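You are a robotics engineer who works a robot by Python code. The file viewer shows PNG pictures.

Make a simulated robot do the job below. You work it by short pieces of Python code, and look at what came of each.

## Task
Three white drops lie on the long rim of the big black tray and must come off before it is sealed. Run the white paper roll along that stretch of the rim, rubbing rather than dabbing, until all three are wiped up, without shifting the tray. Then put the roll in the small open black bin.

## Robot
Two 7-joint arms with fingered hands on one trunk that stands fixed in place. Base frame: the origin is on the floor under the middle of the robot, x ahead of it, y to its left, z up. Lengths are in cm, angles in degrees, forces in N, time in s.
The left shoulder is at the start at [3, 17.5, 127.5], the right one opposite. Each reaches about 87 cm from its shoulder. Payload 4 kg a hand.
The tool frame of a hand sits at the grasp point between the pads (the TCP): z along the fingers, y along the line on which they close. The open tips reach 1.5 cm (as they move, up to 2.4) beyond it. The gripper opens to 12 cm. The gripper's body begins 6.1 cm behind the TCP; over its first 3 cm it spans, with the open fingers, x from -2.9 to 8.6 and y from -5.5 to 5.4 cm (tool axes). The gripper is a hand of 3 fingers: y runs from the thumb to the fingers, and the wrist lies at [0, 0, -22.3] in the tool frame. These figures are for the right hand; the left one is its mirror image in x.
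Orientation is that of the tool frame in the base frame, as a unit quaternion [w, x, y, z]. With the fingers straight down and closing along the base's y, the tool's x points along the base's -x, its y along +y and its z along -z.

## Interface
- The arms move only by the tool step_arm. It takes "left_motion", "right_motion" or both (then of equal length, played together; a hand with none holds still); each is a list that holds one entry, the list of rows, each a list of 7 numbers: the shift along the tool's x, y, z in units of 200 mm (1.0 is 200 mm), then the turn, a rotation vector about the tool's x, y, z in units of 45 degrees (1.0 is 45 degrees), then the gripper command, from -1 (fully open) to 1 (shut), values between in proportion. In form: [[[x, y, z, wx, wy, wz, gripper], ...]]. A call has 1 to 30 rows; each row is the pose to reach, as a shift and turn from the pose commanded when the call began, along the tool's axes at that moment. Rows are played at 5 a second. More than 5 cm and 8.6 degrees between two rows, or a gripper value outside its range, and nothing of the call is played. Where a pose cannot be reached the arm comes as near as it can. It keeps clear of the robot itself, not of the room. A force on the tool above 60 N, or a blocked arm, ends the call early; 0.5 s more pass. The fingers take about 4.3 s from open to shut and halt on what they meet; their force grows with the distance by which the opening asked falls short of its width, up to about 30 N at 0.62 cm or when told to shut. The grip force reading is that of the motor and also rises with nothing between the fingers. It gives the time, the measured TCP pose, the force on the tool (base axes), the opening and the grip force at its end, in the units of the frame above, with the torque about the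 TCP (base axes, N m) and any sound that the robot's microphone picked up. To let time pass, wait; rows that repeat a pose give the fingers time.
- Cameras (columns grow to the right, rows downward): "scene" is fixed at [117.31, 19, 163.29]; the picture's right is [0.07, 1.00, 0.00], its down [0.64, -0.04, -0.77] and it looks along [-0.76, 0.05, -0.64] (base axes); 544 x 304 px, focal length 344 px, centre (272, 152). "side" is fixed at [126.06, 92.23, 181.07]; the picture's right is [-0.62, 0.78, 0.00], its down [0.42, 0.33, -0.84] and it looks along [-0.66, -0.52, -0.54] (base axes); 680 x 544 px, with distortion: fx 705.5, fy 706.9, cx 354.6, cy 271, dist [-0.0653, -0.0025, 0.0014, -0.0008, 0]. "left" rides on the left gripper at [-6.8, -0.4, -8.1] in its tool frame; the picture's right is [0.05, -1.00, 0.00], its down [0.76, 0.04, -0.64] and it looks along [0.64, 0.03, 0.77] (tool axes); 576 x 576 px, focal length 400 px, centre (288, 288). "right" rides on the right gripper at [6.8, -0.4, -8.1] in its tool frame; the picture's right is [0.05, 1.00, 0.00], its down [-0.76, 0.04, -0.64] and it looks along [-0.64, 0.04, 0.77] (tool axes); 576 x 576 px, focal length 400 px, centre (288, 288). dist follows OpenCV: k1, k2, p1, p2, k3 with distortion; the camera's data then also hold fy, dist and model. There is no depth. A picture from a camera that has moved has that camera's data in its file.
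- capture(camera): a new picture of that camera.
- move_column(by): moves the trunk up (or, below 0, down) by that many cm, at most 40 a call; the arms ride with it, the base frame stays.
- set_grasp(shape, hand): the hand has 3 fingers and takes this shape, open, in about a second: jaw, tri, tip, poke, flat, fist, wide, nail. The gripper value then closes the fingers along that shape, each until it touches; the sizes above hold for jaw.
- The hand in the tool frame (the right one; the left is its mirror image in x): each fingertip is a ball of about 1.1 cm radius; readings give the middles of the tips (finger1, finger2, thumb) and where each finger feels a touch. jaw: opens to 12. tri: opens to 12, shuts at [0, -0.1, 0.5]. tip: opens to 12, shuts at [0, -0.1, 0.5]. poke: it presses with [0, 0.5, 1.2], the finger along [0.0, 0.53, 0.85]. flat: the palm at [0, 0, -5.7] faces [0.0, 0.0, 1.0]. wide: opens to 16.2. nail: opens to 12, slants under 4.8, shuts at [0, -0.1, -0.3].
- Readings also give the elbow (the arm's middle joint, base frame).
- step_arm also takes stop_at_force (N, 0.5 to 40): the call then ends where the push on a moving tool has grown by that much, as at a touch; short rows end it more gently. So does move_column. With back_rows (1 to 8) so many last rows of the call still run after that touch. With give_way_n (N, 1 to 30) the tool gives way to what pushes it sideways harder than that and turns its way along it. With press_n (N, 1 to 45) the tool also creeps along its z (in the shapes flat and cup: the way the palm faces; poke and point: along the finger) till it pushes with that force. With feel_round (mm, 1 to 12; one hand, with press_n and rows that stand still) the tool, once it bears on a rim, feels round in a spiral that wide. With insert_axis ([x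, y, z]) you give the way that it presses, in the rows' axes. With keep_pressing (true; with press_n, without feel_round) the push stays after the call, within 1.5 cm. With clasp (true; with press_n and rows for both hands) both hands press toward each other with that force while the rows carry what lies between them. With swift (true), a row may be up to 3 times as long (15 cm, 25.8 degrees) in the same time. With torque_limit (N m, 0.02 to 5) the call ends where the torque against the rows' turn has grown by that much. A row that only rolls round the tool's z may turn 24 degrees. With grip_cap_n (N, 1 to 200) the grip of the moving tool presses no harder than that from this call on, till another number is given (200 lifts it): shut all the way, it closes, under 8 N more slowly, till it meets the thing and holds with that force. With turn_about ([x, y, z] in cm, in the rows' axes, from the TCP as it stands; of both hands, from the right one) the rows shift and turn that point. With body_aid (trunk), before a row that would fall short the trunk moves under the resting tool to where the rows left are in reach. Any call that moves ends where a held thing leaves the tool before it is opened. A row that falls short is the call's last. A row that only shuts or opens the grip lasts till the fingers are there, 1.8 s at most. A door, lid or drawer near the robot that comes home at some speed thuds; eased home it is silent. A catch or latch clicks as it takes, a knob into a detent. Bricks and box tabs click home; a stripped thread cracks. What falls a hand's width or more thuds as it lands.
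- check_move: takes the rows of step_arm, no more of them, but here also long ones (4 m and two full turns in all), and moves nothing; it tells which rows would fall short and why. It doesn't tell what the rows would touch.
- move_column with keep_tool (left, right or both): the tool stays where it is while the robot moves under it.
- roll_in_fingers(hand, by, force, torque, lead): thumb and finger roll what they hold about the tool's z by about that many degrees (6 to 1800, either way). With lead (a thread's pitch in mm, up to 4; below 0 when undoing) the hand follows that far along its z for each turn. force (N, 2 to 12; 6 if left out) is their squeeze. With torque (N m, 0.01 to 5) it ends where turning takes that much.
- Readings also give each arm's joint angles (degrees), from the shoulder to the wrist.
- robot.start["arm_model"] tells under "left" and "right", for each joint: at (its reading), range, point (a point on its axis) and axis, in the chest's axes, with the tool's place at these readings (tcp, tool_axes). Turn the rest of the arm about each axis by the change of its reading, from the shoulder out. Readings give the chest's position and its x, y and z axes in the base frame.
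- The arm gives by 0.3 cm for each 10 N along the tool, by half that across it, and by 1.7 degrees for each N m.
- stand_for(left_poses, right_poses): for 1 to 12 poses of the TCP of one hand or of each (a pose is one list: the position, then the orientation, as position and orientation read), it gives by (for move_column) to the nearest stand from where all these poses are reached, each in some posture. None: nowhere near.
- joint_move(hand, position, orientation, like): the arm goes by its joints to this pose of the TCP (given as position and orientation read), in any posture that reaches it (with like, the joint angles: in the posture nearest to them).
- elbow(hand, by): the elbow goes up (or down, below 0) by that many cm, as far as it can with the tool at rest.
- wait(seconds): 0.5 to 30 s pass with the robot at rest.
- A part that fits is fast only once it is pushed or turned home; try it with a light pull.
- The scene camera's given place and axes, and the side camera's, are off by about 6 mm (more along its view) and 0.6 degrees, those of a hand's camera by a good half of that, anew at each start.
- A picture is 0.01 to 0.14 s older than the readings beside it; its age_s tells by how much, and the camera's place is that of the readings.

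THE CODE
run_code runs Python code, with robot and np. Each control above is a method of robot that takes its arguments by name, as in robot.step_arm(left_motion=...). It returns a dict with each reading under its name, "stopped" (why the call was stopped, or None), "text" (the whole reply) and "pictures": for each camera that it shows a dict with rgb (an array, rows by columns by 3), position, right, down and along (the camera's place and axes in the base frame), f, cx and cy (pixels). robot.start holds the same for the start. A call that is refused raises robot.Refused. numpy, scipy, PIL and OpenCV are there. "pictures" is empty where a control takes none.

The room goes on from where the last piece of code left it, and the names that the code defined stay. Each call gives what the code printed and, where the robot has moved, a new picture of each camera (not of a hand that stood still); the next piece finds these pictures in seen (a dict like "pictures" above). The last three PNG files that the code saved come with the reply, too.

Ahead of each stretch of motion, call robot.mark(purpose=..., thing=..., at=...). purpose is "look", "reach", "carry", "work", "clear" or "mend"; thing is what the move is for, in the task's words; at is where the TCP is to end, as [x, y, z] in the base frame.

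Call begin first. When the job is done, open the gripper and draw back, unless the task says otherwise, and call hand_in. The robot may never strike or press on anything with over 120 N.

Request:
begin()

```text
The code runs in /workdir/runs/start0.
t: 0.0
left_position: [34.7, 44.49, 131.56]
left_orientation: [0.0, 0.0, 1.0, 0.0]
left_ft_force: [0.2, -0.1, 0.0]
left_ft_torque: [0.01, 0.0, 0.03]
left_finger_gap: 12.0
left_grasp_force: 0.1
left_shape: jaw
left_fingertips: [[-1.52, 7.17, 0.47], [1.47, 7.13, 0.49], [0.0, -7.26, 0.29]]
left_joint angles: [22.7, 2.0, -4.7, 93.0, -18.1, 76.2, 65.6]
left_elbow: [7.31, 31.16, 158.01]
right_position: [44.85, 1.63, 125.43]
right_orientation: [0.0, 0.0, 1.0, 0.0]
right_ft_force: [0.1, -0.3, -0.4]
right_ft_torque: [-0.04, 0.0, -0.02]
right_finger_gap: 11.99
right_grasp_force: 0.1
right_shape: jaw
right_fingertips: [[1.56, 6.98, 0.48], [-1.51, 7.03, 0.43], [-0.02, -7.19, 0.2]]
right_joint angles: [-28.9, 32.4, 2.7, 90.7, -19.9, 68.9, -49.5]
right_elbow: [21.21, -17.16, 155.47]
trunk travel left (down, up): [-33.6, 20.4]
chest position: [0.06, 0.05, 127.5]
chest axes: [[1.0, 0.0004, -0.0003], [-0.0004, 1.0, -0.0001], [0.0003, 0.0001, 1.0]]
at 0 s; pictures: scene, right, left, side
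```

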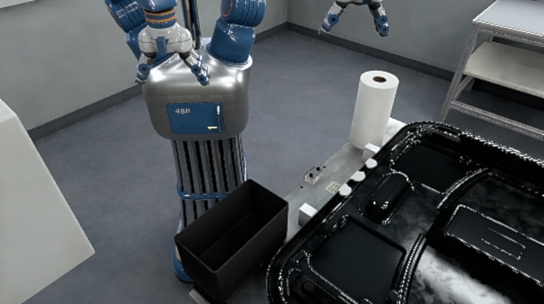

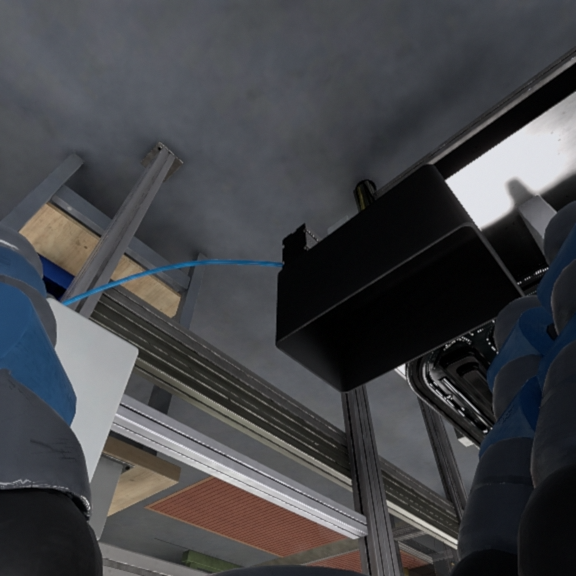

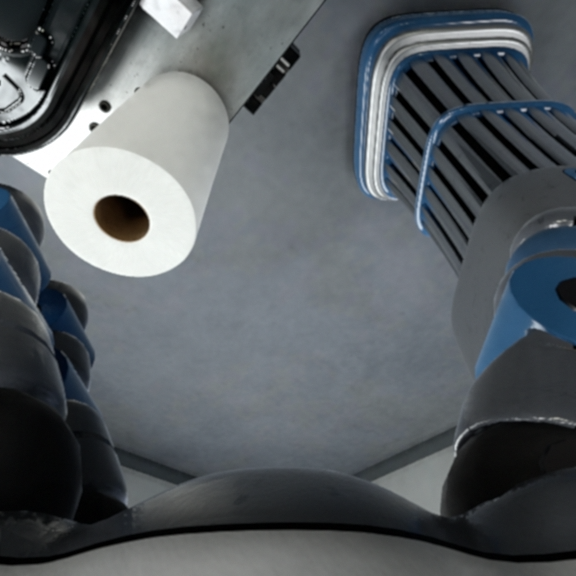

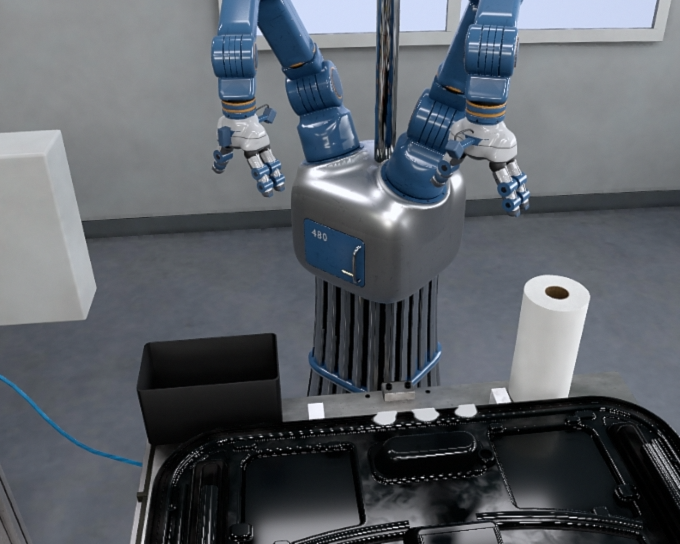

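```python
from PIL import Image
import cv2, json
S=robot.start
print(S.keys())
P=S['pictures']
for k,v in P.items():
    print(k,{a:(b if a!='rgb' else b.shape) for a,b in v.items()})
print(json.dumps(S['arm_model'],default=lambda o:o.tolist()))
def crop(p,box,sc,name,gamma=1.0):
    im=Image.fromarray(p['rgb'] if isinstance(p,dict) else p).crop(box)
    im=im.resize((int(im.width*sc),int(im.height*sc)),Image.BICUBIC)
    a=np.array(im).astype(float)/255
    a=(a**gamma*255).astype(np.uint8).copy()
    # ticks
    for x in range((box[0]//10+1)*10,box[2],10):
        X=int((x+0.5-box[0])*sc)
        cv2.line(a,(X,0),(X,6),(255,255,0),1)
        if x%20==0: cv2.putText(a,str(x),(X-12,18),0,0.4,(255,255,0),1)
    for y in range((box[1]//10+1)*10,box[3],10):
        Y=int((y+0.5-box[1])*sc)
        cv2.line(a,(0,Y),(6,Y),(255,255,0),1)
        if y%20==0: cv2.putText(a,str(y),(8,Y+4),0,0.4,(255,255,0),1)
    Image.fromarray(a).save(name)
crop(P['scene'],(160,50,440,304),4,'a.png',0.7)
crop(P['side'],(340,250,640,480),4,'b.png',0.7)
crop(P['side'],(110,310,410,544),4,'c.png',0.6)
```

```text
dict_keys(['stopped', 'text', 't', 'left_position', 'left_orientation', 'left_ft_force', 'left_ft_torque', 'left_finger_gap', 'left_grasp_force', 'left_shape', 'left_fingertips', 'left_joint angles', 'left_elbow', 'right_position', 'right_orientation', 'right_ft_force', 'right_ft_torque', 'right_finger_gap', 'right_grasp_force', 'right_shape', 'right_fingertips', 'right_joint angles', 'right_elbow', 'trunk travel left (down, up)', 'chest position', 'chest axes', 'pictures', 'arm_model'])
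scene {'position': array([117.31,  19.  , 163.29]), 'right': array([0.0659, 0.9978, 0.    ]), 'down': array([ 0.6413, -0.0424, -0.7661]), 'along': array([-0.7645,  0.0505, -0.6427]), 'f': 344.4, 'cx': 272.0, 'cy': 152.0, 'age_s': 0.108, 'rgb': (304, 544, 3)}
right {'position': array([ 37.98,   1.32, 133.61]), 'right': array([-5.580e-02,  9.985e-01, -3.000e-04]), 'down': array([0.7632, 0.0429, 0.6447]), 'along': array([ 0.6437,  0.0358, -0.7645]), 'f': 399.9, 'cx': 288.0, 'cy': 288.0, 'age_s': 0.03, 'rgb': (576, 576, 3)}
left {'position': array([ 41.4 ,  44.18, 139.61]), 'right': array([-0.0535, -0.9986, -0.0014]), 'down': array([-0.7637,  0.04  ,  0.6442]), 'along': array([-0.6433,  0.0355, -0.7648]), 'f': 399.9, 'cx': 288.0, 'cy': 288.0, 'age_s': 0.039, 'rgb': (576, 576, 3)}
side {'position': array([126.06,  92.23, 181.07]), 'right': array([-0.6208,  0.784 ,  0.    ]), 'down': array([ 0.4229,  0.3348, -0.8421]), 'along': array([-0.6602, -0.5227, -0.5394]), 'f': 705.5, 'cx': 354.6, 'cy': 271.0, 'fy': 706.9, 'dist': array([-0.0653, -0.0025,  0.0014, -0.0008,  0.    ]), 'model': 'radial', 'age_s': 0.06, 'rgb': (544, 680, 3)}
{"left": {"at": [22.75, 1.97, -4.69, 93.0, -18.1, 76.18, 65.59], "range": [[-129.0, 129.0], [-84.0, 118.0], [-147.0, 147.0], [2.0, 147.0], [-164.0, 164.0], [-115.0, 115.0], [-172.0, 172.0]], "point": [[2.97, 12.01, -15.01], [2.96, 17.49, 0.02], [3.27, 21.04, 9.35], [7.2, 30.83, 30.43], [16.17, 36.13, 31.41], [34.64, 44.52, 26.43], [34.64, 44.52, 19.43]], "axis": [[-0.0003, 0.3428, 0.9394], [-0.3866, 0.8663, -0.3163], [-0.0315, -0.3552, -0.9343], [-0.4607, 0.8347, -0.3018], [-0.8842, -0.4017, 0.2386], [-0.4137, 0.9104, -0.0001], [-0.0003, 0.0, 1.0]], "slides": [false, false, false, false, false, false, false], "tcp": [34.65, 44.52, 4.17], "tool_axes": [[-1.0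, -0.0004, -0.0003], [-0.0004, 1.0, 0.0], [0.0003, 0.0, -1.0]]}, "right": {"at": [-28.92, 32.38, 2.71, 90.74, -19.87, 68.92, -49.52], "range": [[-129.0, 129.0], [-84.0, 118.0], [-147.0, 147.0], [2.0, 147.0], [-164.0, 164.0], [-115.0, 115.0], [-172.0, 172.0]], "point": [[2.97, -12.02, -15.01], [2.96, -17.51, 0.02], [7.64, -17.97, 8.83], [21.13, -16.87, 28.13], [29.82, -11.05, 27.75], [44.64, 1.61, 20.24], [44.65, 1.61, 13.24]], "axis": [[0.0003, 0.343, -0.9394], [-0.4836, 0.8222, 0.3], [0.4685, -0.0464, 0.8823], [-0.5181, 0.7945, 0.3169], [0.7095, 0.6061, -0.3596], [-0.6496, 0.7603, -0.0003], [0.0003, -0.0001, -1.0]], "slides": [false, false, false, false, false, false, false], "tcp": [44.65, 1.61, -2.02], "tool_axes": [[-1.0, -0.0004, -0.0003], [-0.0004, 1.0, -0.0001], [0.0003, -0.0001, -1.0]]}}
at 0 s; pictures: a.png, b.png, c.png
```

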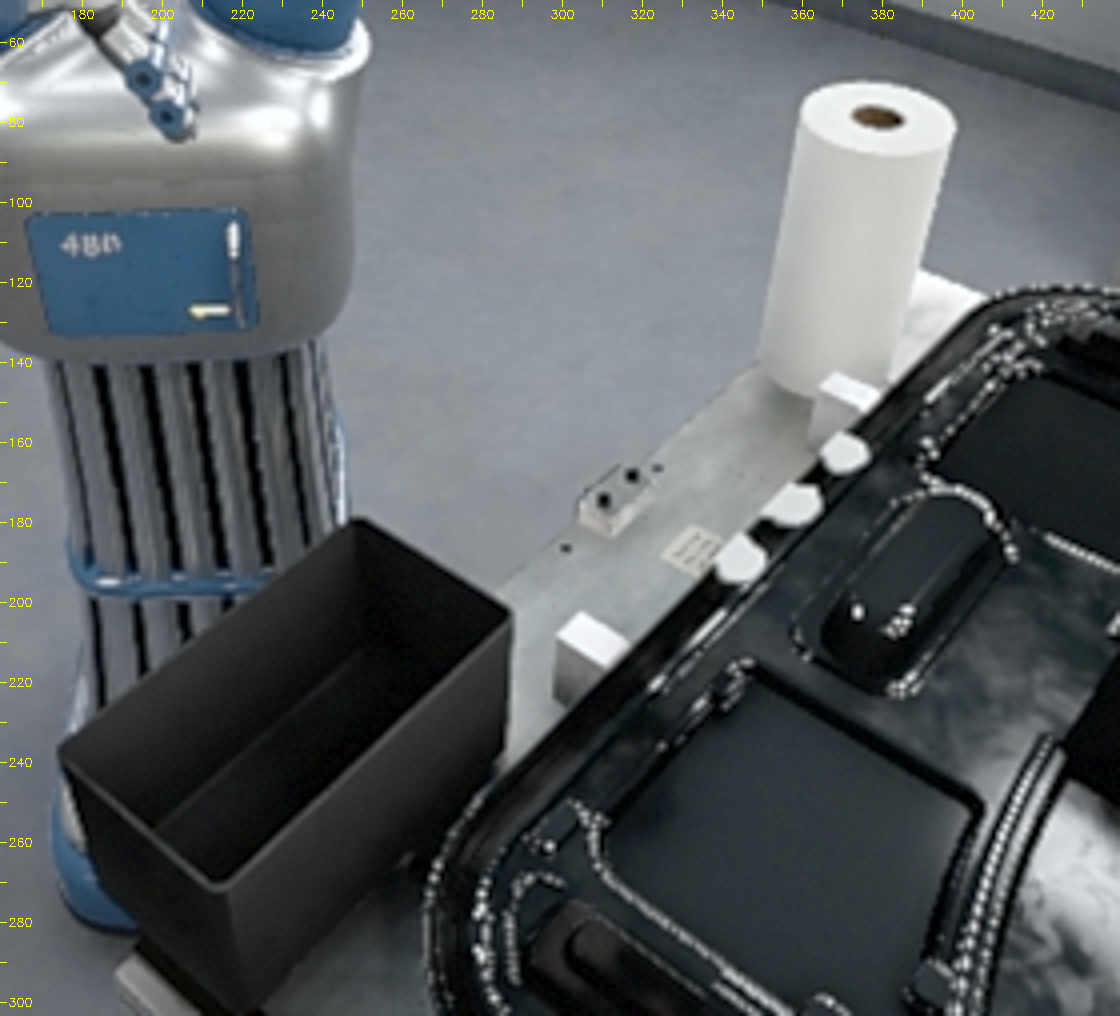

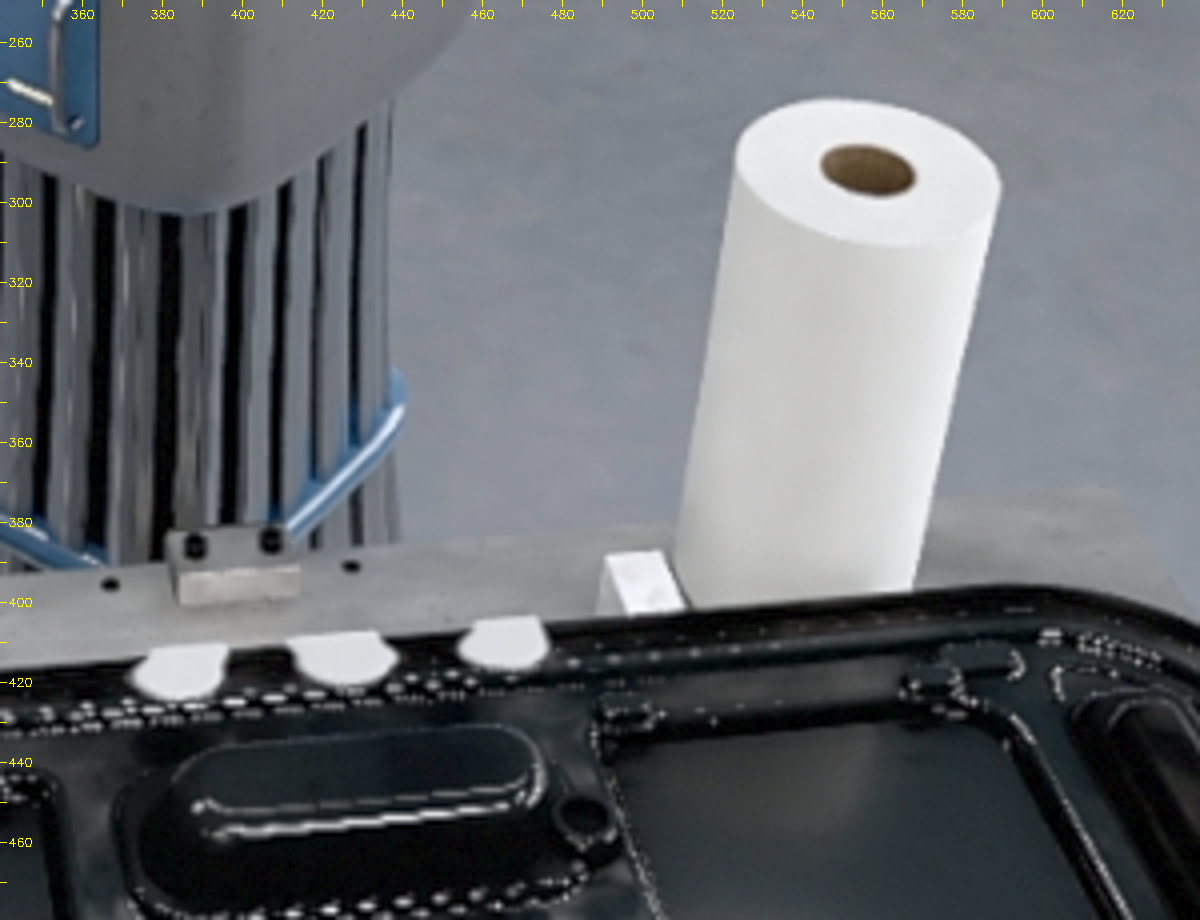

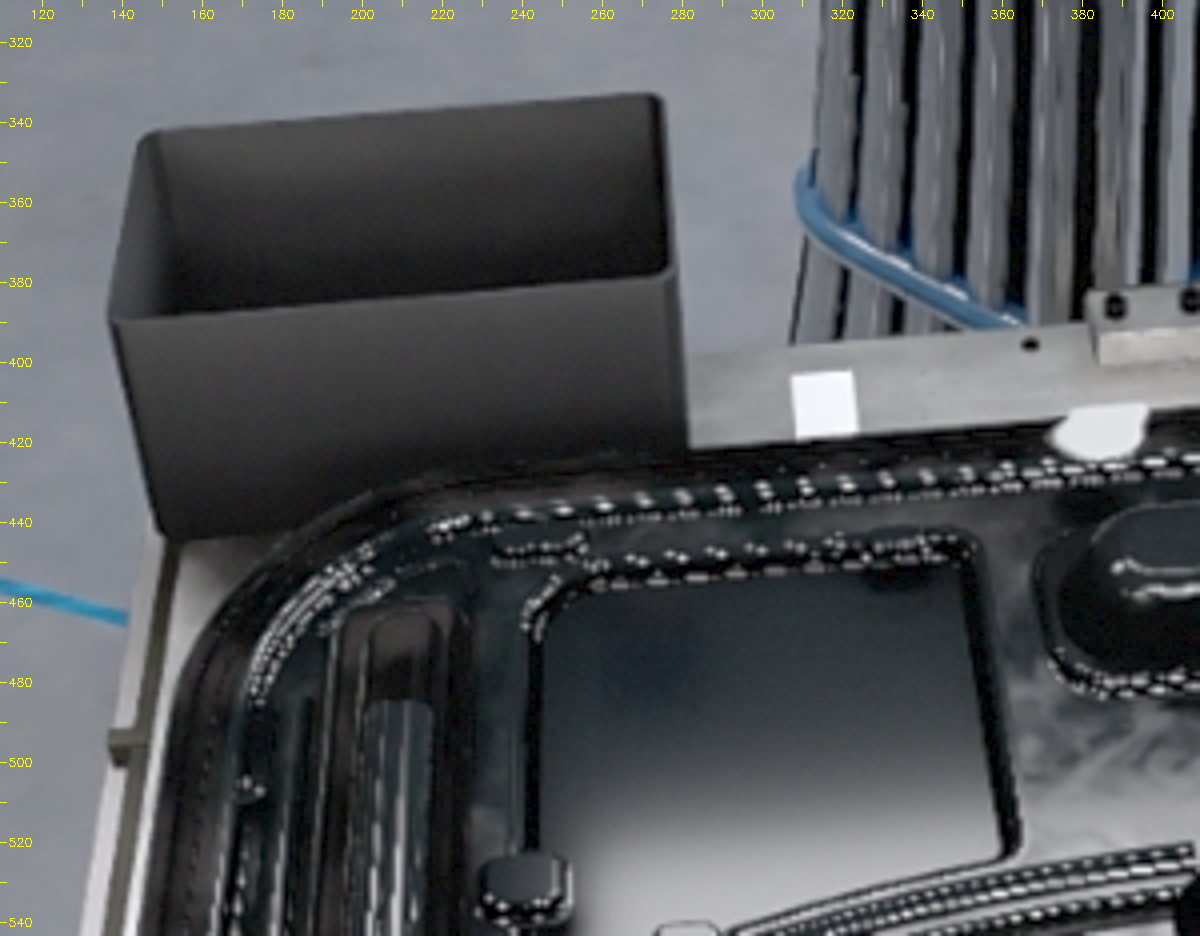

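```python
def ray(p,uv):
    u,v=uv
    if 'dist' in p:
        K=np.array([[p['f'],0,p['cx']],[0,p['fy'],p['cy']],[0,0,1]])
        x,y=cv2.undistortPoints(np.array([[[u,v]]],float),K,np.array(p['dist']))[0,0]
    else:
        x,y=(u-p['cx'])/p['f'],(v-p['cy'])/p['f']
    d=np.array(p['right'])*x+np.array(p['down'])*y+np.array(p['along'])
    return np.array(p['position'],float),d/np.linalg.norm(d)
def proj(p,X):
    X=np.atleast_2d(X)-p['position']
    c=np.stack([X@p['right'],X@p['down'],X@p['along']],1)
    if 'dist' in p:
        K=np.array([[p['f'],0,p['cx']],[0,p['fy'],p['cy']],[0,0,1]])
        return cv2.projectPoints(c,np.zeros(3),np.zeros(3),K,np.array(p['dist']))[0][:,0]
    return np.stack([p['cx']+p['f']*c[:,0]/c[:,2],p['cy']+p['f']*c[:,1]/c[:,2]],1)
def tri(obs):
    A=np.zeros((3,3));b=np.zeros(3);rs=[]
    for p,uv in obs:
        o,d=ray(p,uv);M=np.eye(3)-np.outer(d,d);A+=M;b+=M@o;rs.append((o,M))
    X=np.linalg.solve(A,b)
    return X,[round(float(np.linalg.norm(M@(X-o))),2) for o,M in rs]
def onz(p,uv,z):
    o,d=ray(p,uv);return o+d*(z-o[2])/d[2]
np.set_printoptions(precision=2,suppress=True)
sc,sd,L,Rr=P['scene'],P['side'],P['left'],P['right']
A=lambda x,y:(160+x/4,50+y/4)
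B=lambda x,y:(340+x/4,250+y/4)
C=lambda x,y:(110+x/4,310+y/4)
pts={
'rolltop':[(sc,A(878,117)),(sd,B(868,170)),(L,(122.5,218.5))],
'd1':[(sc,A(740,559)),(sd,B(181,672))],
'd2':[(sc,A(792,505)),(sd,B(343,657))],
'd3':[(sc,A(845,453)),(sd,B(504,643))],
'bolt1':[(sc,A(604,499)),(sd,B(195,546))],
'bolt2':[(sc,A(632,475)),(sd,B(271,540))],
'hole1':[(sc,A(566,548)),(sd,B(110,584))],
'hole2':[(sc,A(657,468)),(sd,B(351,566))],
'binA':[(sc,A(357,517)),(sd,C(661,93))],
'binB':[(sc,A(514,610)),(sd,C(675,273))],
'binC':[(sc,A(220,892)),(sd,C(110,322)),(Rr,(343,392))],
'binD':[(sc,A(57,755)),(sd,C(143,132)),(Rr,(276,345))],
'blk1a':[(sc,A(580,612)),(sd,C(853,370))],
'blk1b':[(sc,A(555,636)),(sd,C(791,375))],
'blk2a':[(sc,A(838,372)),(sd,B(662,550))],
'blk2b':[(sc,A(820,386)),(sd,B(605,555))],
}
T={}
for k,o in pts.items():
    T[k],e=tri(o);print(k,T[k],e)
print(tri(pts['rolltop'][:2]))
crop(L,(0,0,330,300),3.5,'a.png',0.8)
crop(Rr,(250,120,576,460),3.2,'b.png',0.5)
```

```text
rolltop [ 26.45  57.58 113.2 ] [0.4, 0.27, 0.2]
d1 [55.   42.63 96.51] [0.15, 0.15]
d2 [50.   47.46 96.41] [0.11, 0.11]
d3 [45.29 52.53 96.71] [0.15, 0.15]
bolt1 [44.02 35.53 91.92] [0.2, 0.2]
bolt2 [41.47 38.07 91.88] [0.17, 0.17]
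hole1 [46.55 32.47 89.56] [0.16, 0.16]
hole2 [38.49 40.76 89.67] [0.2, 0.2]
binA [ 54.84  17.37 102.08] [0.02, 0.02]
binB [ 63.43  26.45 102.21] [0.08, 0.08]
binC [ 80.76  10.69 102.84] [0.29, 0.27, 0.17]
binD [ 72.23   1.74 102.9 ] [0.36, 0.31, 0.17]
blk1a [58.1  31.49 95.71] [0.05, 0.05]
blk1b [60.05 29.62 95.75] [0.05, 0.05]
blk2a [35.53 54.88 96.35] [0.13, 0.13]
blk2b [37.26 52.99 96.34] [0.22, 0.22]
(array([ 26.04,  57.61, 113.05]), [0.3, 0.3])
at 0 s; pictures: a.png, b.png
```

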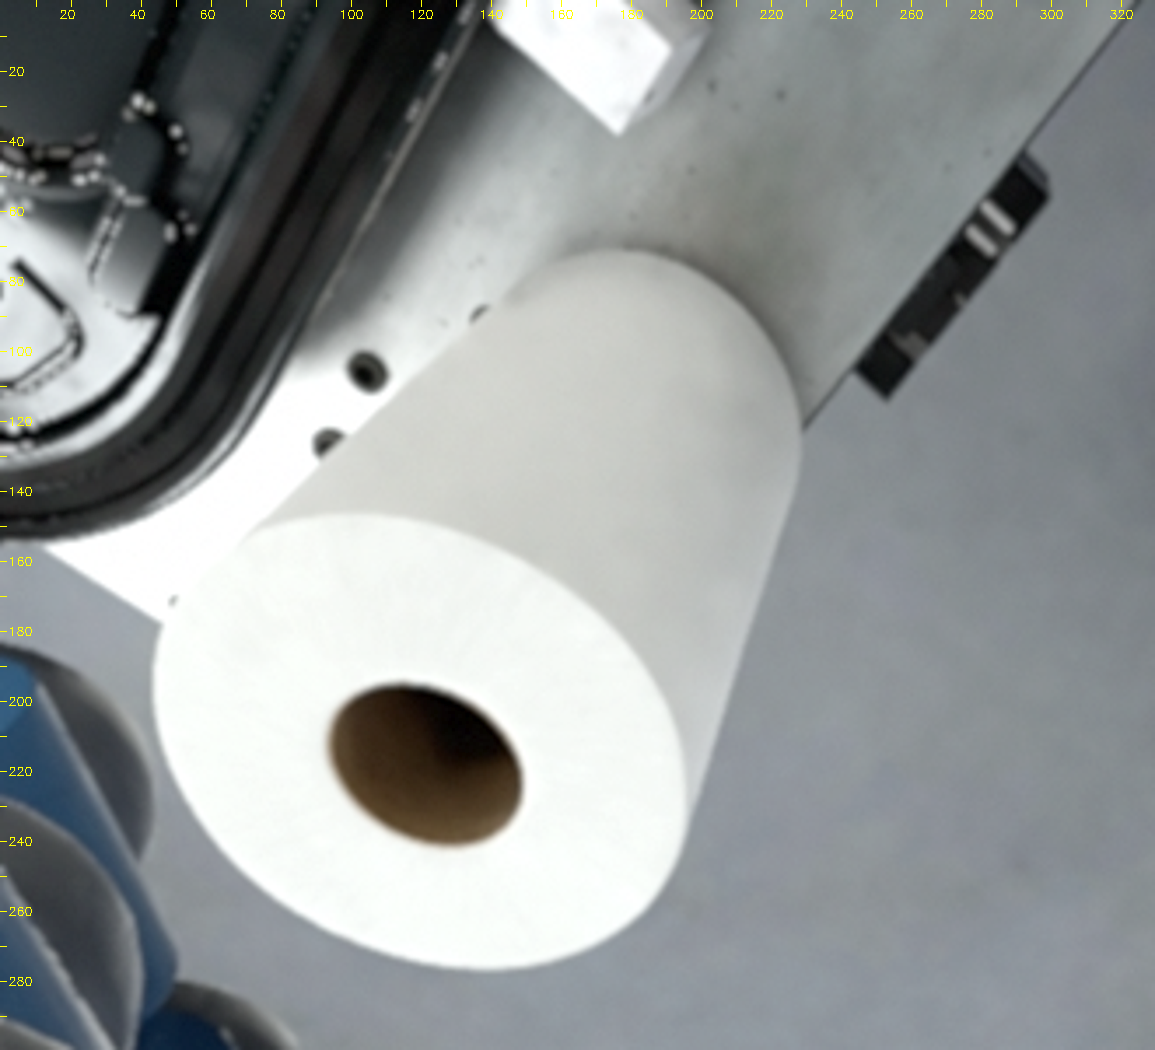

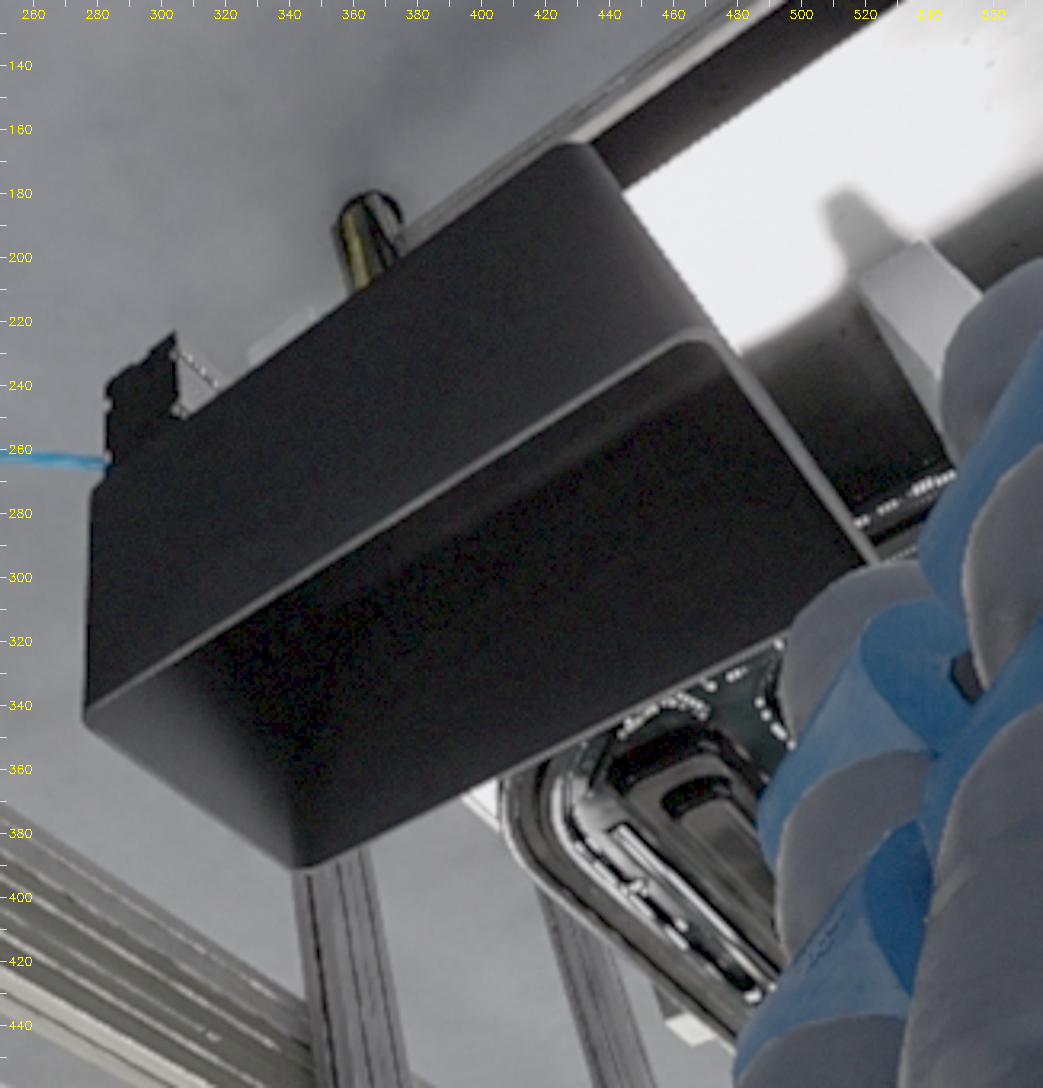

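```python
La=lambda x,y:(x/3.5,y/3.5)
Rb=lambda x,y:(250+x/3.2,120+y/3.2)
def circ(P2):
    P2=np.array(P2)[:,:2]
    M=np.c_[2*P2,np.ones(len(P2))];s=np.linalg.lstsq(M,(P2**2).sum(1),rcond=None)[0]
    r=np.sqrt(s[2]+s[0]**2+s[1]**2);return s[:2],r,np.linalg.norm(P2-s[:2],axis=1)-r
top=[(153,690),(165,620),(260,527),(350,513),(450,527),(560,585),(650,680),(686,790),(650,905),(500,969),(350,938),(230,850)]
for z in (112.5,113.2,114):
    print(z,circ([onz(L,La(*p),z) for p in top]))
hole=[(328,745),(400,682),(480,710),(523,785),(450,846),(370,818)]
print(circ([onz(L,La(*p),113.2) for p in hole]))
bot=[(540,272),(580,255),(630,249),(690,264),(750,307),(790,370),(802,430)]
for z in (88,89,90,91): print(z,circ([onz(L,La(*p),z) for p in bot]))
print('side',circ([onz(sd,B(*p),113.2) for p in [(735,158),(770,112),(840,99),(930,118),(1001,185),(970,232),(890,246),(790,220)]]))
print('scene',circ([onz(sc,A(*p),113.2) for p in [(801,110),(830,87),(870,82),(925,95),(956,127),(930,151),(885,155),(825,138)]]))
print(tri([(sc,A(357,517)),(sd,C(661,93)),(Rr,Rb(703,327))]))
print(tri([(sc,A(838,372)),(sd,B(662,550)),(L,La(618,135))]))
print(tri([(sc,A(820,386)),(sd,B(605,555)),(L,La(670,48))]))
crop(sc,(320,0,410,50),10,'a.png',0.8)
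crop(sd,(200,90,540,230),3.5,'b.png',0.8)
crop(sc,(290,120,430,240),8,'c.png',0.5)
```

```text
112.5 (array([26.22, 57.88]), np.float64(5.679020023287027), array([ 0.  , -0.01,  0.03, -0.  ,  0.03, -0.02, -0.01, -0.03,  0.02,
        0.03,  0.03, -0.06]))
113.2 (array([26.61, 57.53]), np.float64(5.5323835785689015), array([ 0.  , -0.01,  0.03, -0.  ,  0.03, -0.02, -0.01, -0.03,  0.01,
        0.03,  0.02, -0.06]))
114 (array([27.06, 57.12]), np.float64(5.364799070320327), array([ 0.  , -0.01,  0.03, -0.  ,  0.03, -0.02, -0.01, -0.03,  0.01,
        0.02,  0.02, -0.05]))
(array([26.61, 57.57]), np.float64(2.02766624327842), array([-0.  , -0.01,  0.  ,  0.01, -0.01,  0.01]))
88 (array([26.  , 57.94]), np.float64(5.504140694792577), array([ 0.04, -0.04, -0.02,  0.  ,  0.02,  0.01, -0.02]))
89 (array([26.3 , 57.67]), np.float64(5.397491969839984), array([ 0.04, -0.04, -0.02,  0.  ,  0.02,  0.01, -0.02]))
90 (array([26.6 , 57.41]), np.float64(5.290843244887666), array([ 0.04, -0.04, -0.02,  0.  ,  0.02,  0.01, -0.02]))
91 (array([26.9 , 57.14]), np.float64(5.184194519935378), array([ 0.04, -0.04, -0.02,  0.  ,  0.02,  0.01, -0.02]))
side (array([26.8 , 57.83]), np.float64(5.568894449613681), array([ 0.04, -0.01,  0.  , -0.04,  0.04,  0.01, -0.02, -0.02]))
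scene (array([25.74, 57.66]), np.float64(5.706677586580748), array([ 0.04, -0.13,  0.11,  0.02, -0.06, -0.01,  0.05, -0.02]))
(array([ 55.41,  17.88, 102.81]), [0.51, 0.14, 0.45])
(array([35.71, 54.87, 96.47]), [0.17, 0.13, 0.06])
(array([37.52, 53.02, 96.53]), [0.28, 0.2, 0.1])
at 0 s; pictures: a.png, b.png, c.png
```

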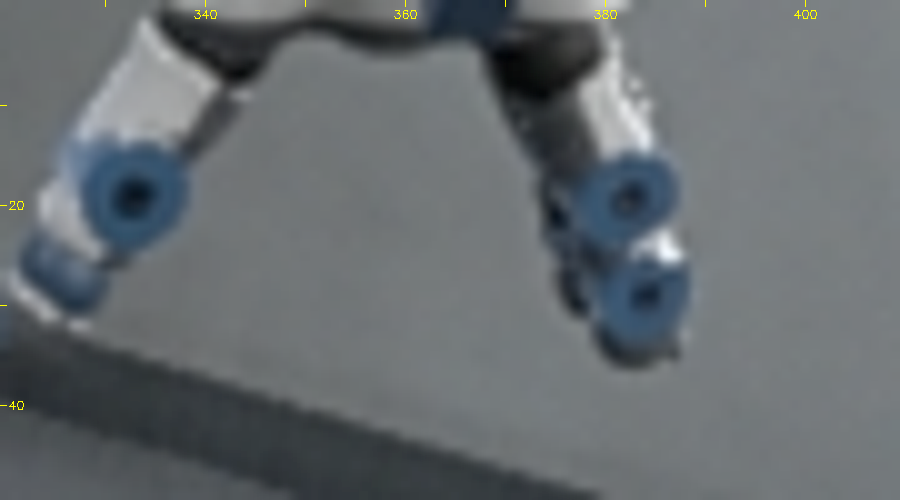

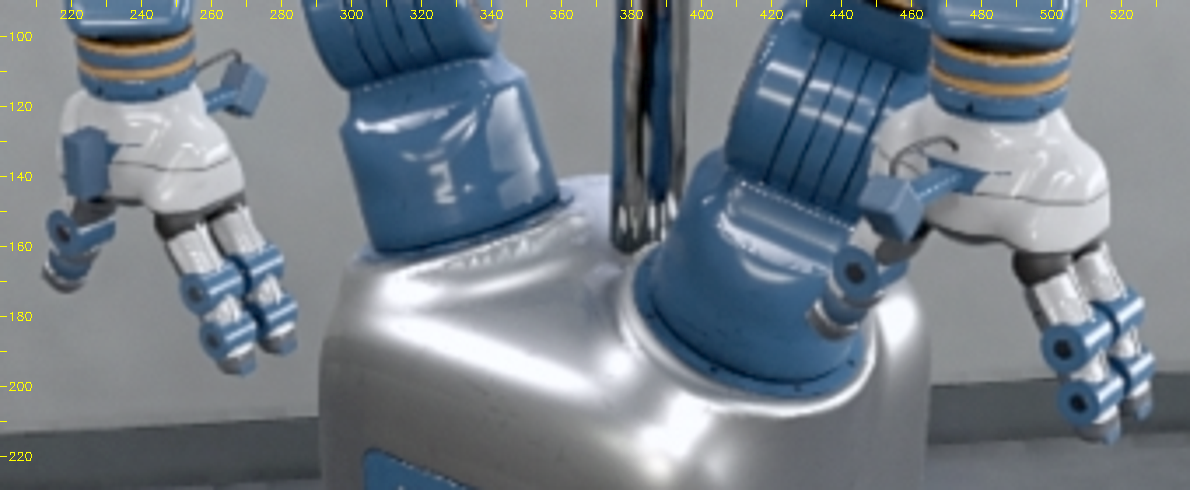

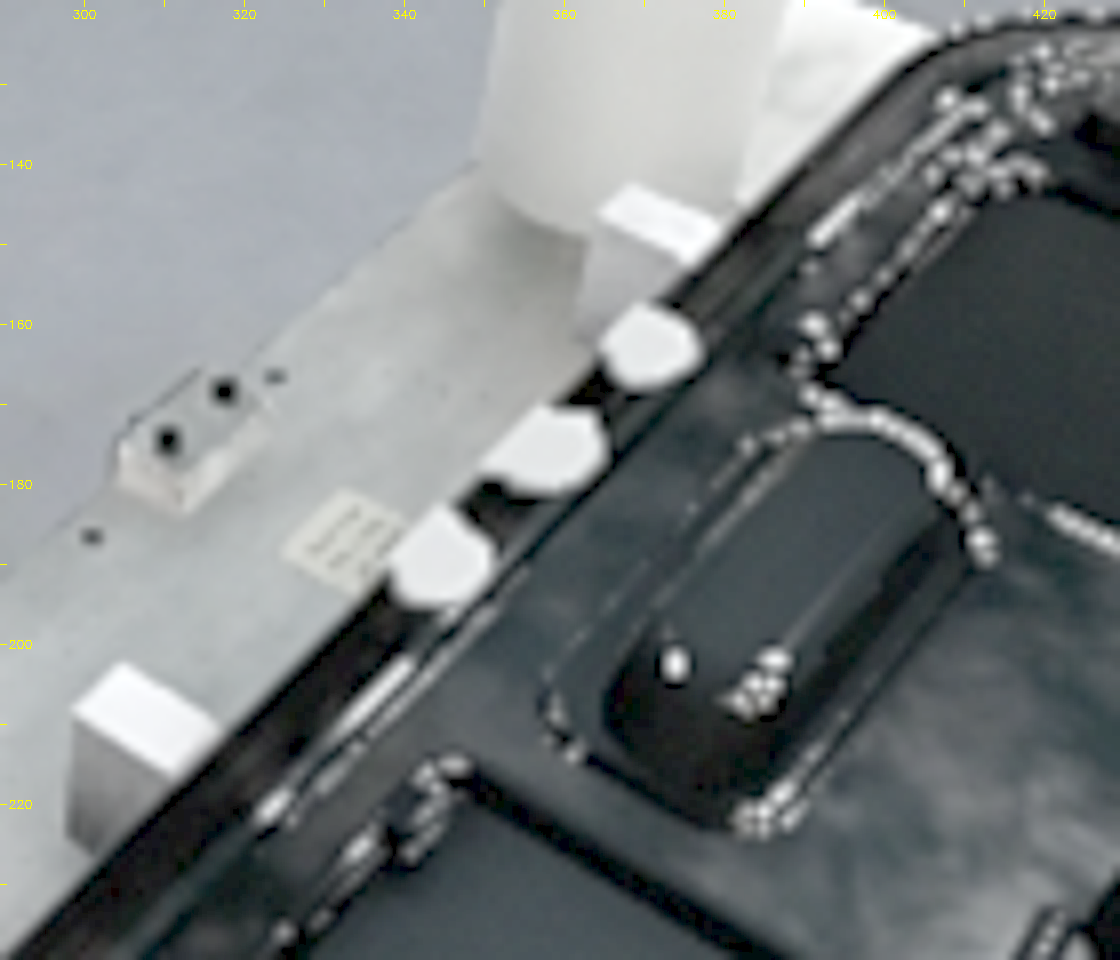

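```python
def avg(cam,n=6):
    ps=[robot.capture(camera=cam)['pictures'][cam] for _ in range(n)]
    p=dict(ps[-1]);p['rgb']=np.mean([q['rgb'].astype(float) for q in ps],0).round().astype(np.uint8);return p
sc0=avg('scene',4);sd0=avg('side',4)
crop(sc0,(125,10,225,95),10,'a.png',0.8)
crop(sd0,(420,105,540,225),8,'b.png',0.8)
crop(sd0,(200,95,300,205),9,'c.png',0.8)
def onplane(p,uv,p0,n):
    o,d=ray(p,uv);n=np.array(n,float);return o+d*((np.array(p0)-o)@n)/(d@n)
Lp=np.array(S['left_position']);Rp=np.array(S['right_position'])
R0=np.diag([-1.,1,-1])
for nm,pp,tips in (('L',Lp,S['left_fingertips']),('R',Rp,S['right_fingertips'])):
    W=pp+np.array(tips)@R0.T
    print(nm,proj(sc,W),proj(sd,W))
for uv,dx in (((382.3,19),2.7),((384,29),2.7),((333,19),1.2)):
    print(onplane(sc,uv,Lp+[dx,0,0],[1,0,0])-Lp)
from scipy.spatial.transform import Rotation as Rot
def q_of(R):
    x,y,z,w=Rot.from_matrix(R).as_quat();return [w,x,y,z]
def R_of(q): return Rot.from_quat([q[1],q[2],q[3],q[0]]).as_matrix()
Rz=lambda a:Rot.from_euler('z',a,degrees=True).as_matrix()
Rg=Rz(45)@R0
for b in ([64.5,17.5],[66,16],[68,14.2]):
    print(b,robot.stand_for(left_poses=[[26.5,57.6,111]+q_of(Rg),[58,39,118]+q_of(Rg),b+[126]+q_of(Rg),b+[111]+q_of(Rg)])['text'])
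```

```text
L [[383.25  34.72]
 [379.36  30.28]
 [323.85  33.12]] [[511.2  208.93]
 [519.94 202.  ]
 [437.11 179.11]]
R [[206.94  76.65]
 [206.08  82.85]
 [143.71  80.77]] [[276.99 184.69]
 [265.33 190.37]
 [217.7  166.36]]
[2.7  5.67 3.76]
[2.7  6.58 1.39]
[ 1.2  -5.67  3.51]
[64.5, 17.5] by: None
[66, 16] by: None
[68, 14.2] by: None
at 0 s; pictures: scene, side, a.png, b.png, c.png
```

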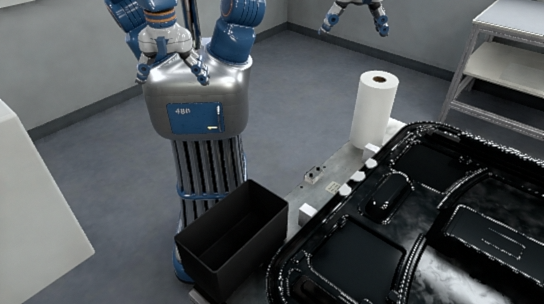

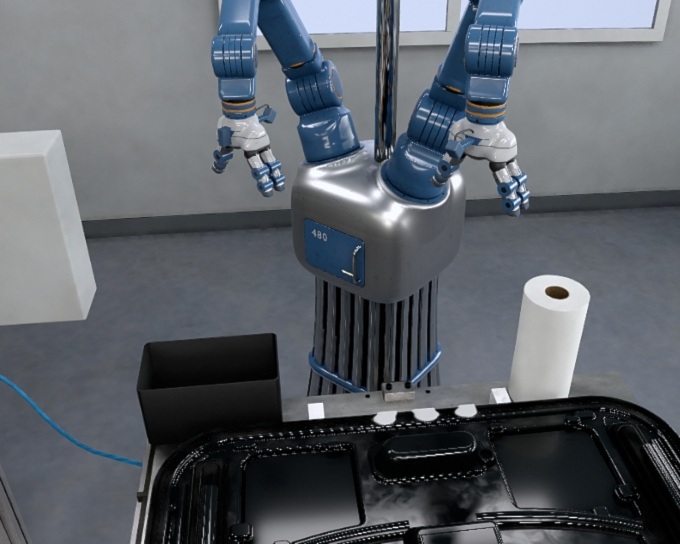

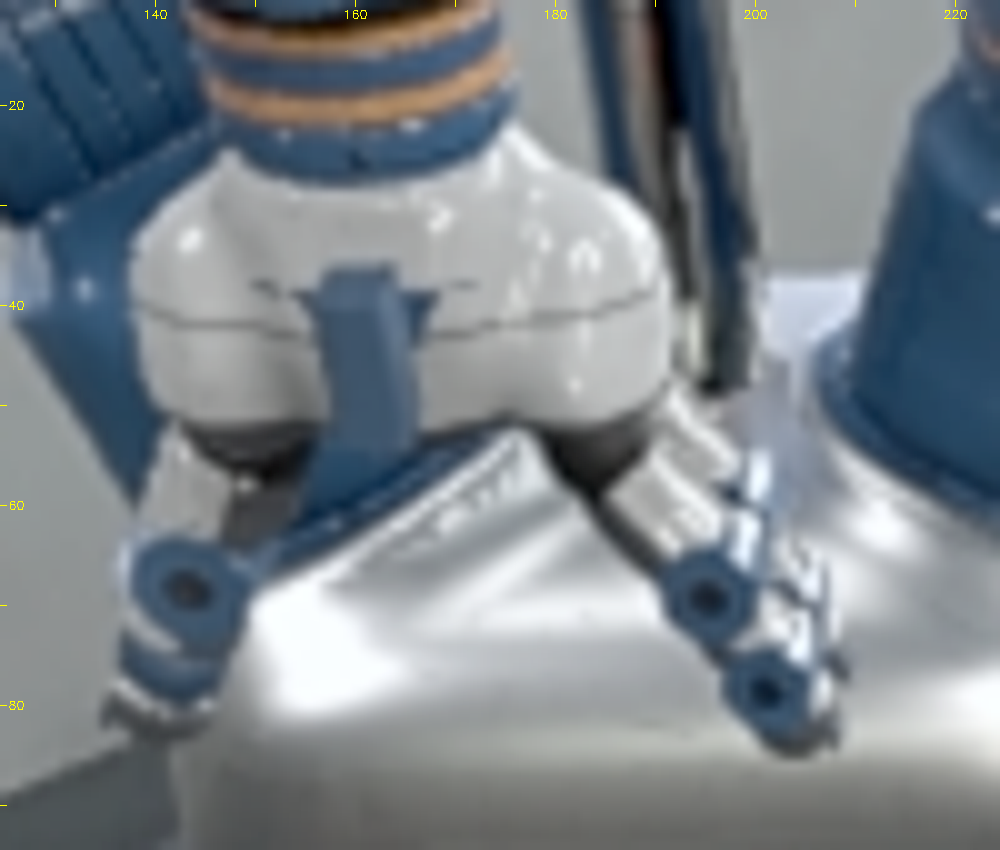

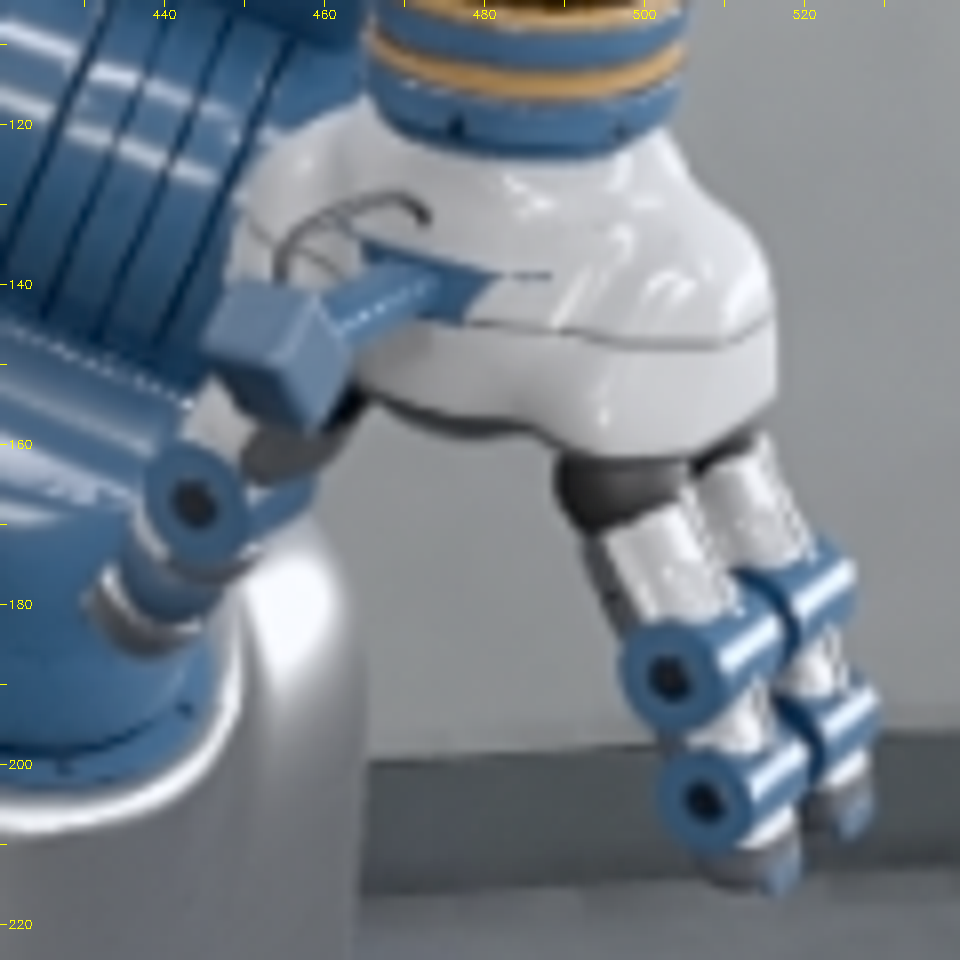

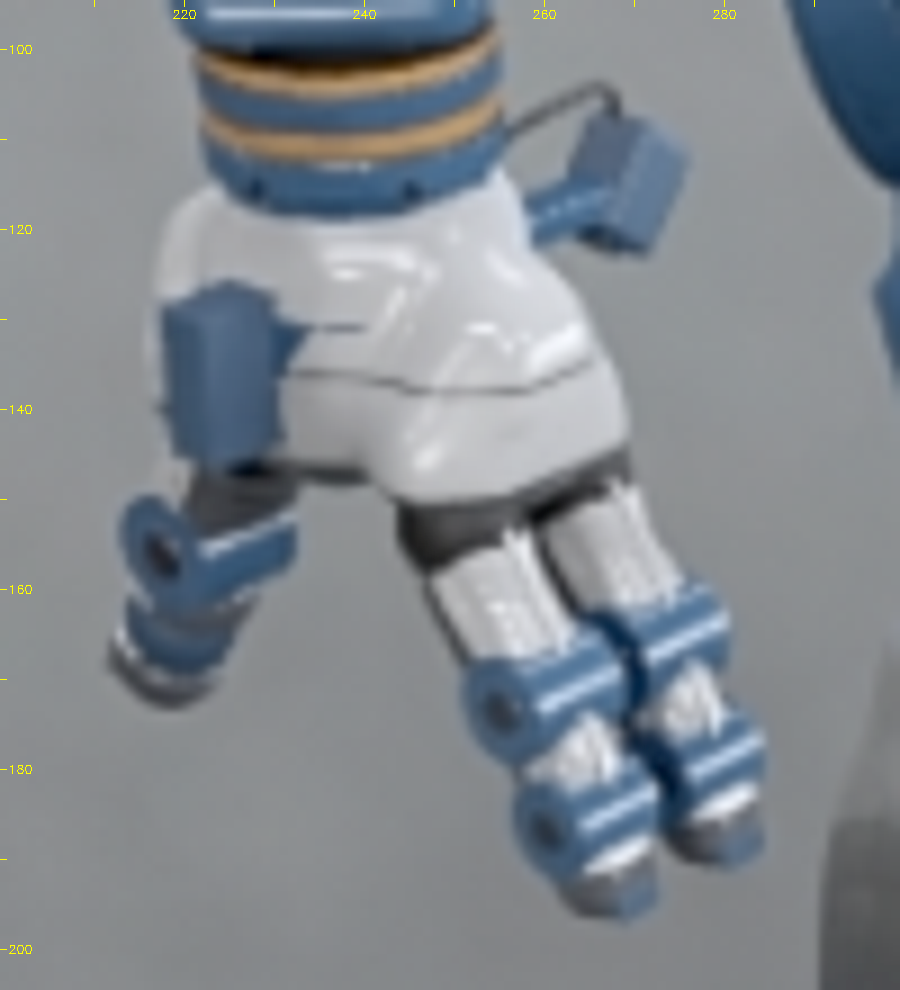

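```python
for p in ([26.5,57.6,111],[42,56,118],[58,39,118],[64.5,17.5,126],[64.5,17.5,111],[62,17.5,111],[60,17.5,111]):
    print(p,robot.stand_for(left_poses=[p+q_of(Rg)])['text'])
def rows_for(p0,Rc,poses,g):
    out=[]
    for i,(p,R) in enumerate(poses):
        d=Rc.T@(np.array(p)-p0)/20
        w=Rot.from_matrix(Rc.T@R).as_rotvec(degrees=True)/45
        gi=g[i] if hasattr(g,'__len__') else g
        out.append([float(x) for x in (*d,*w,gi)])
    return out
for p in ([26.5,57.6,111],[42,56,118],[58,39,118],[64.5,17.5,126],[64.5,17.5,111]):
    print(p,robot.check_move(left_motion=[rows_for(Lp,R0,[(p,Rg)],-1)])['text'])
```

```text
[26.5, 57.6, 111] by: 0.0
[42, 56, 118] by: 10.0
[58, 39, 118] by: 10.0
[64.5, 17.5, 126] by: None
[64.5, 17.5, 111] by: None
[62, 17.5, 111] by: 0.0
[60, 17.5, 111] by: 0.0
[26.5, 57.6, 111] every row is in reach
left fingertips at the last pose, as now bent (base frame): [[22.5, 63.7, 110.5], [20.4, 61.6, 110.5], [31.6, 52.5, 110.7]]
[42, 56, 118] every row is in reach
left fingertips at the last pose, as now bent (base frame): [[38.0, 62.1, 117.5], [35.9, 60.0, 117.5], [47.1, 51.0, 117.7]]
[58, 39, 118] every row is in reach
left fingertips at the last pose, as now bent (base frame): [[54.0, 45.1, 117.5], [51.9, 43.0, 117.5], [63.1, 34.0, 117.7]]
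[64.5, 17.5, 126] left hand would fall short: row 1 (row 1: the arm is stretched; short by 0.8 cm and 1.0 degrees; the last pose is in reach with the trunk moved by 5.0 cm; with body_aid the robot looks for a place from which the rows are in reach)
left fingertips at the last pose, as now bent (base frame): [[60.5, 23.6, 125.5], [58.4, 21.5, 125.5], [69.6, 12.5, 125.7]]
[64.5, 17.5, 111] every row is in reach
left fingertips at the last pose, as now bent (base frame): [[60.5, 23.6, 110.5], [58.4, 21.5, 110.5], [69.6, 12.5, 110.7]]
at 0 s; pictures: scene, side
```

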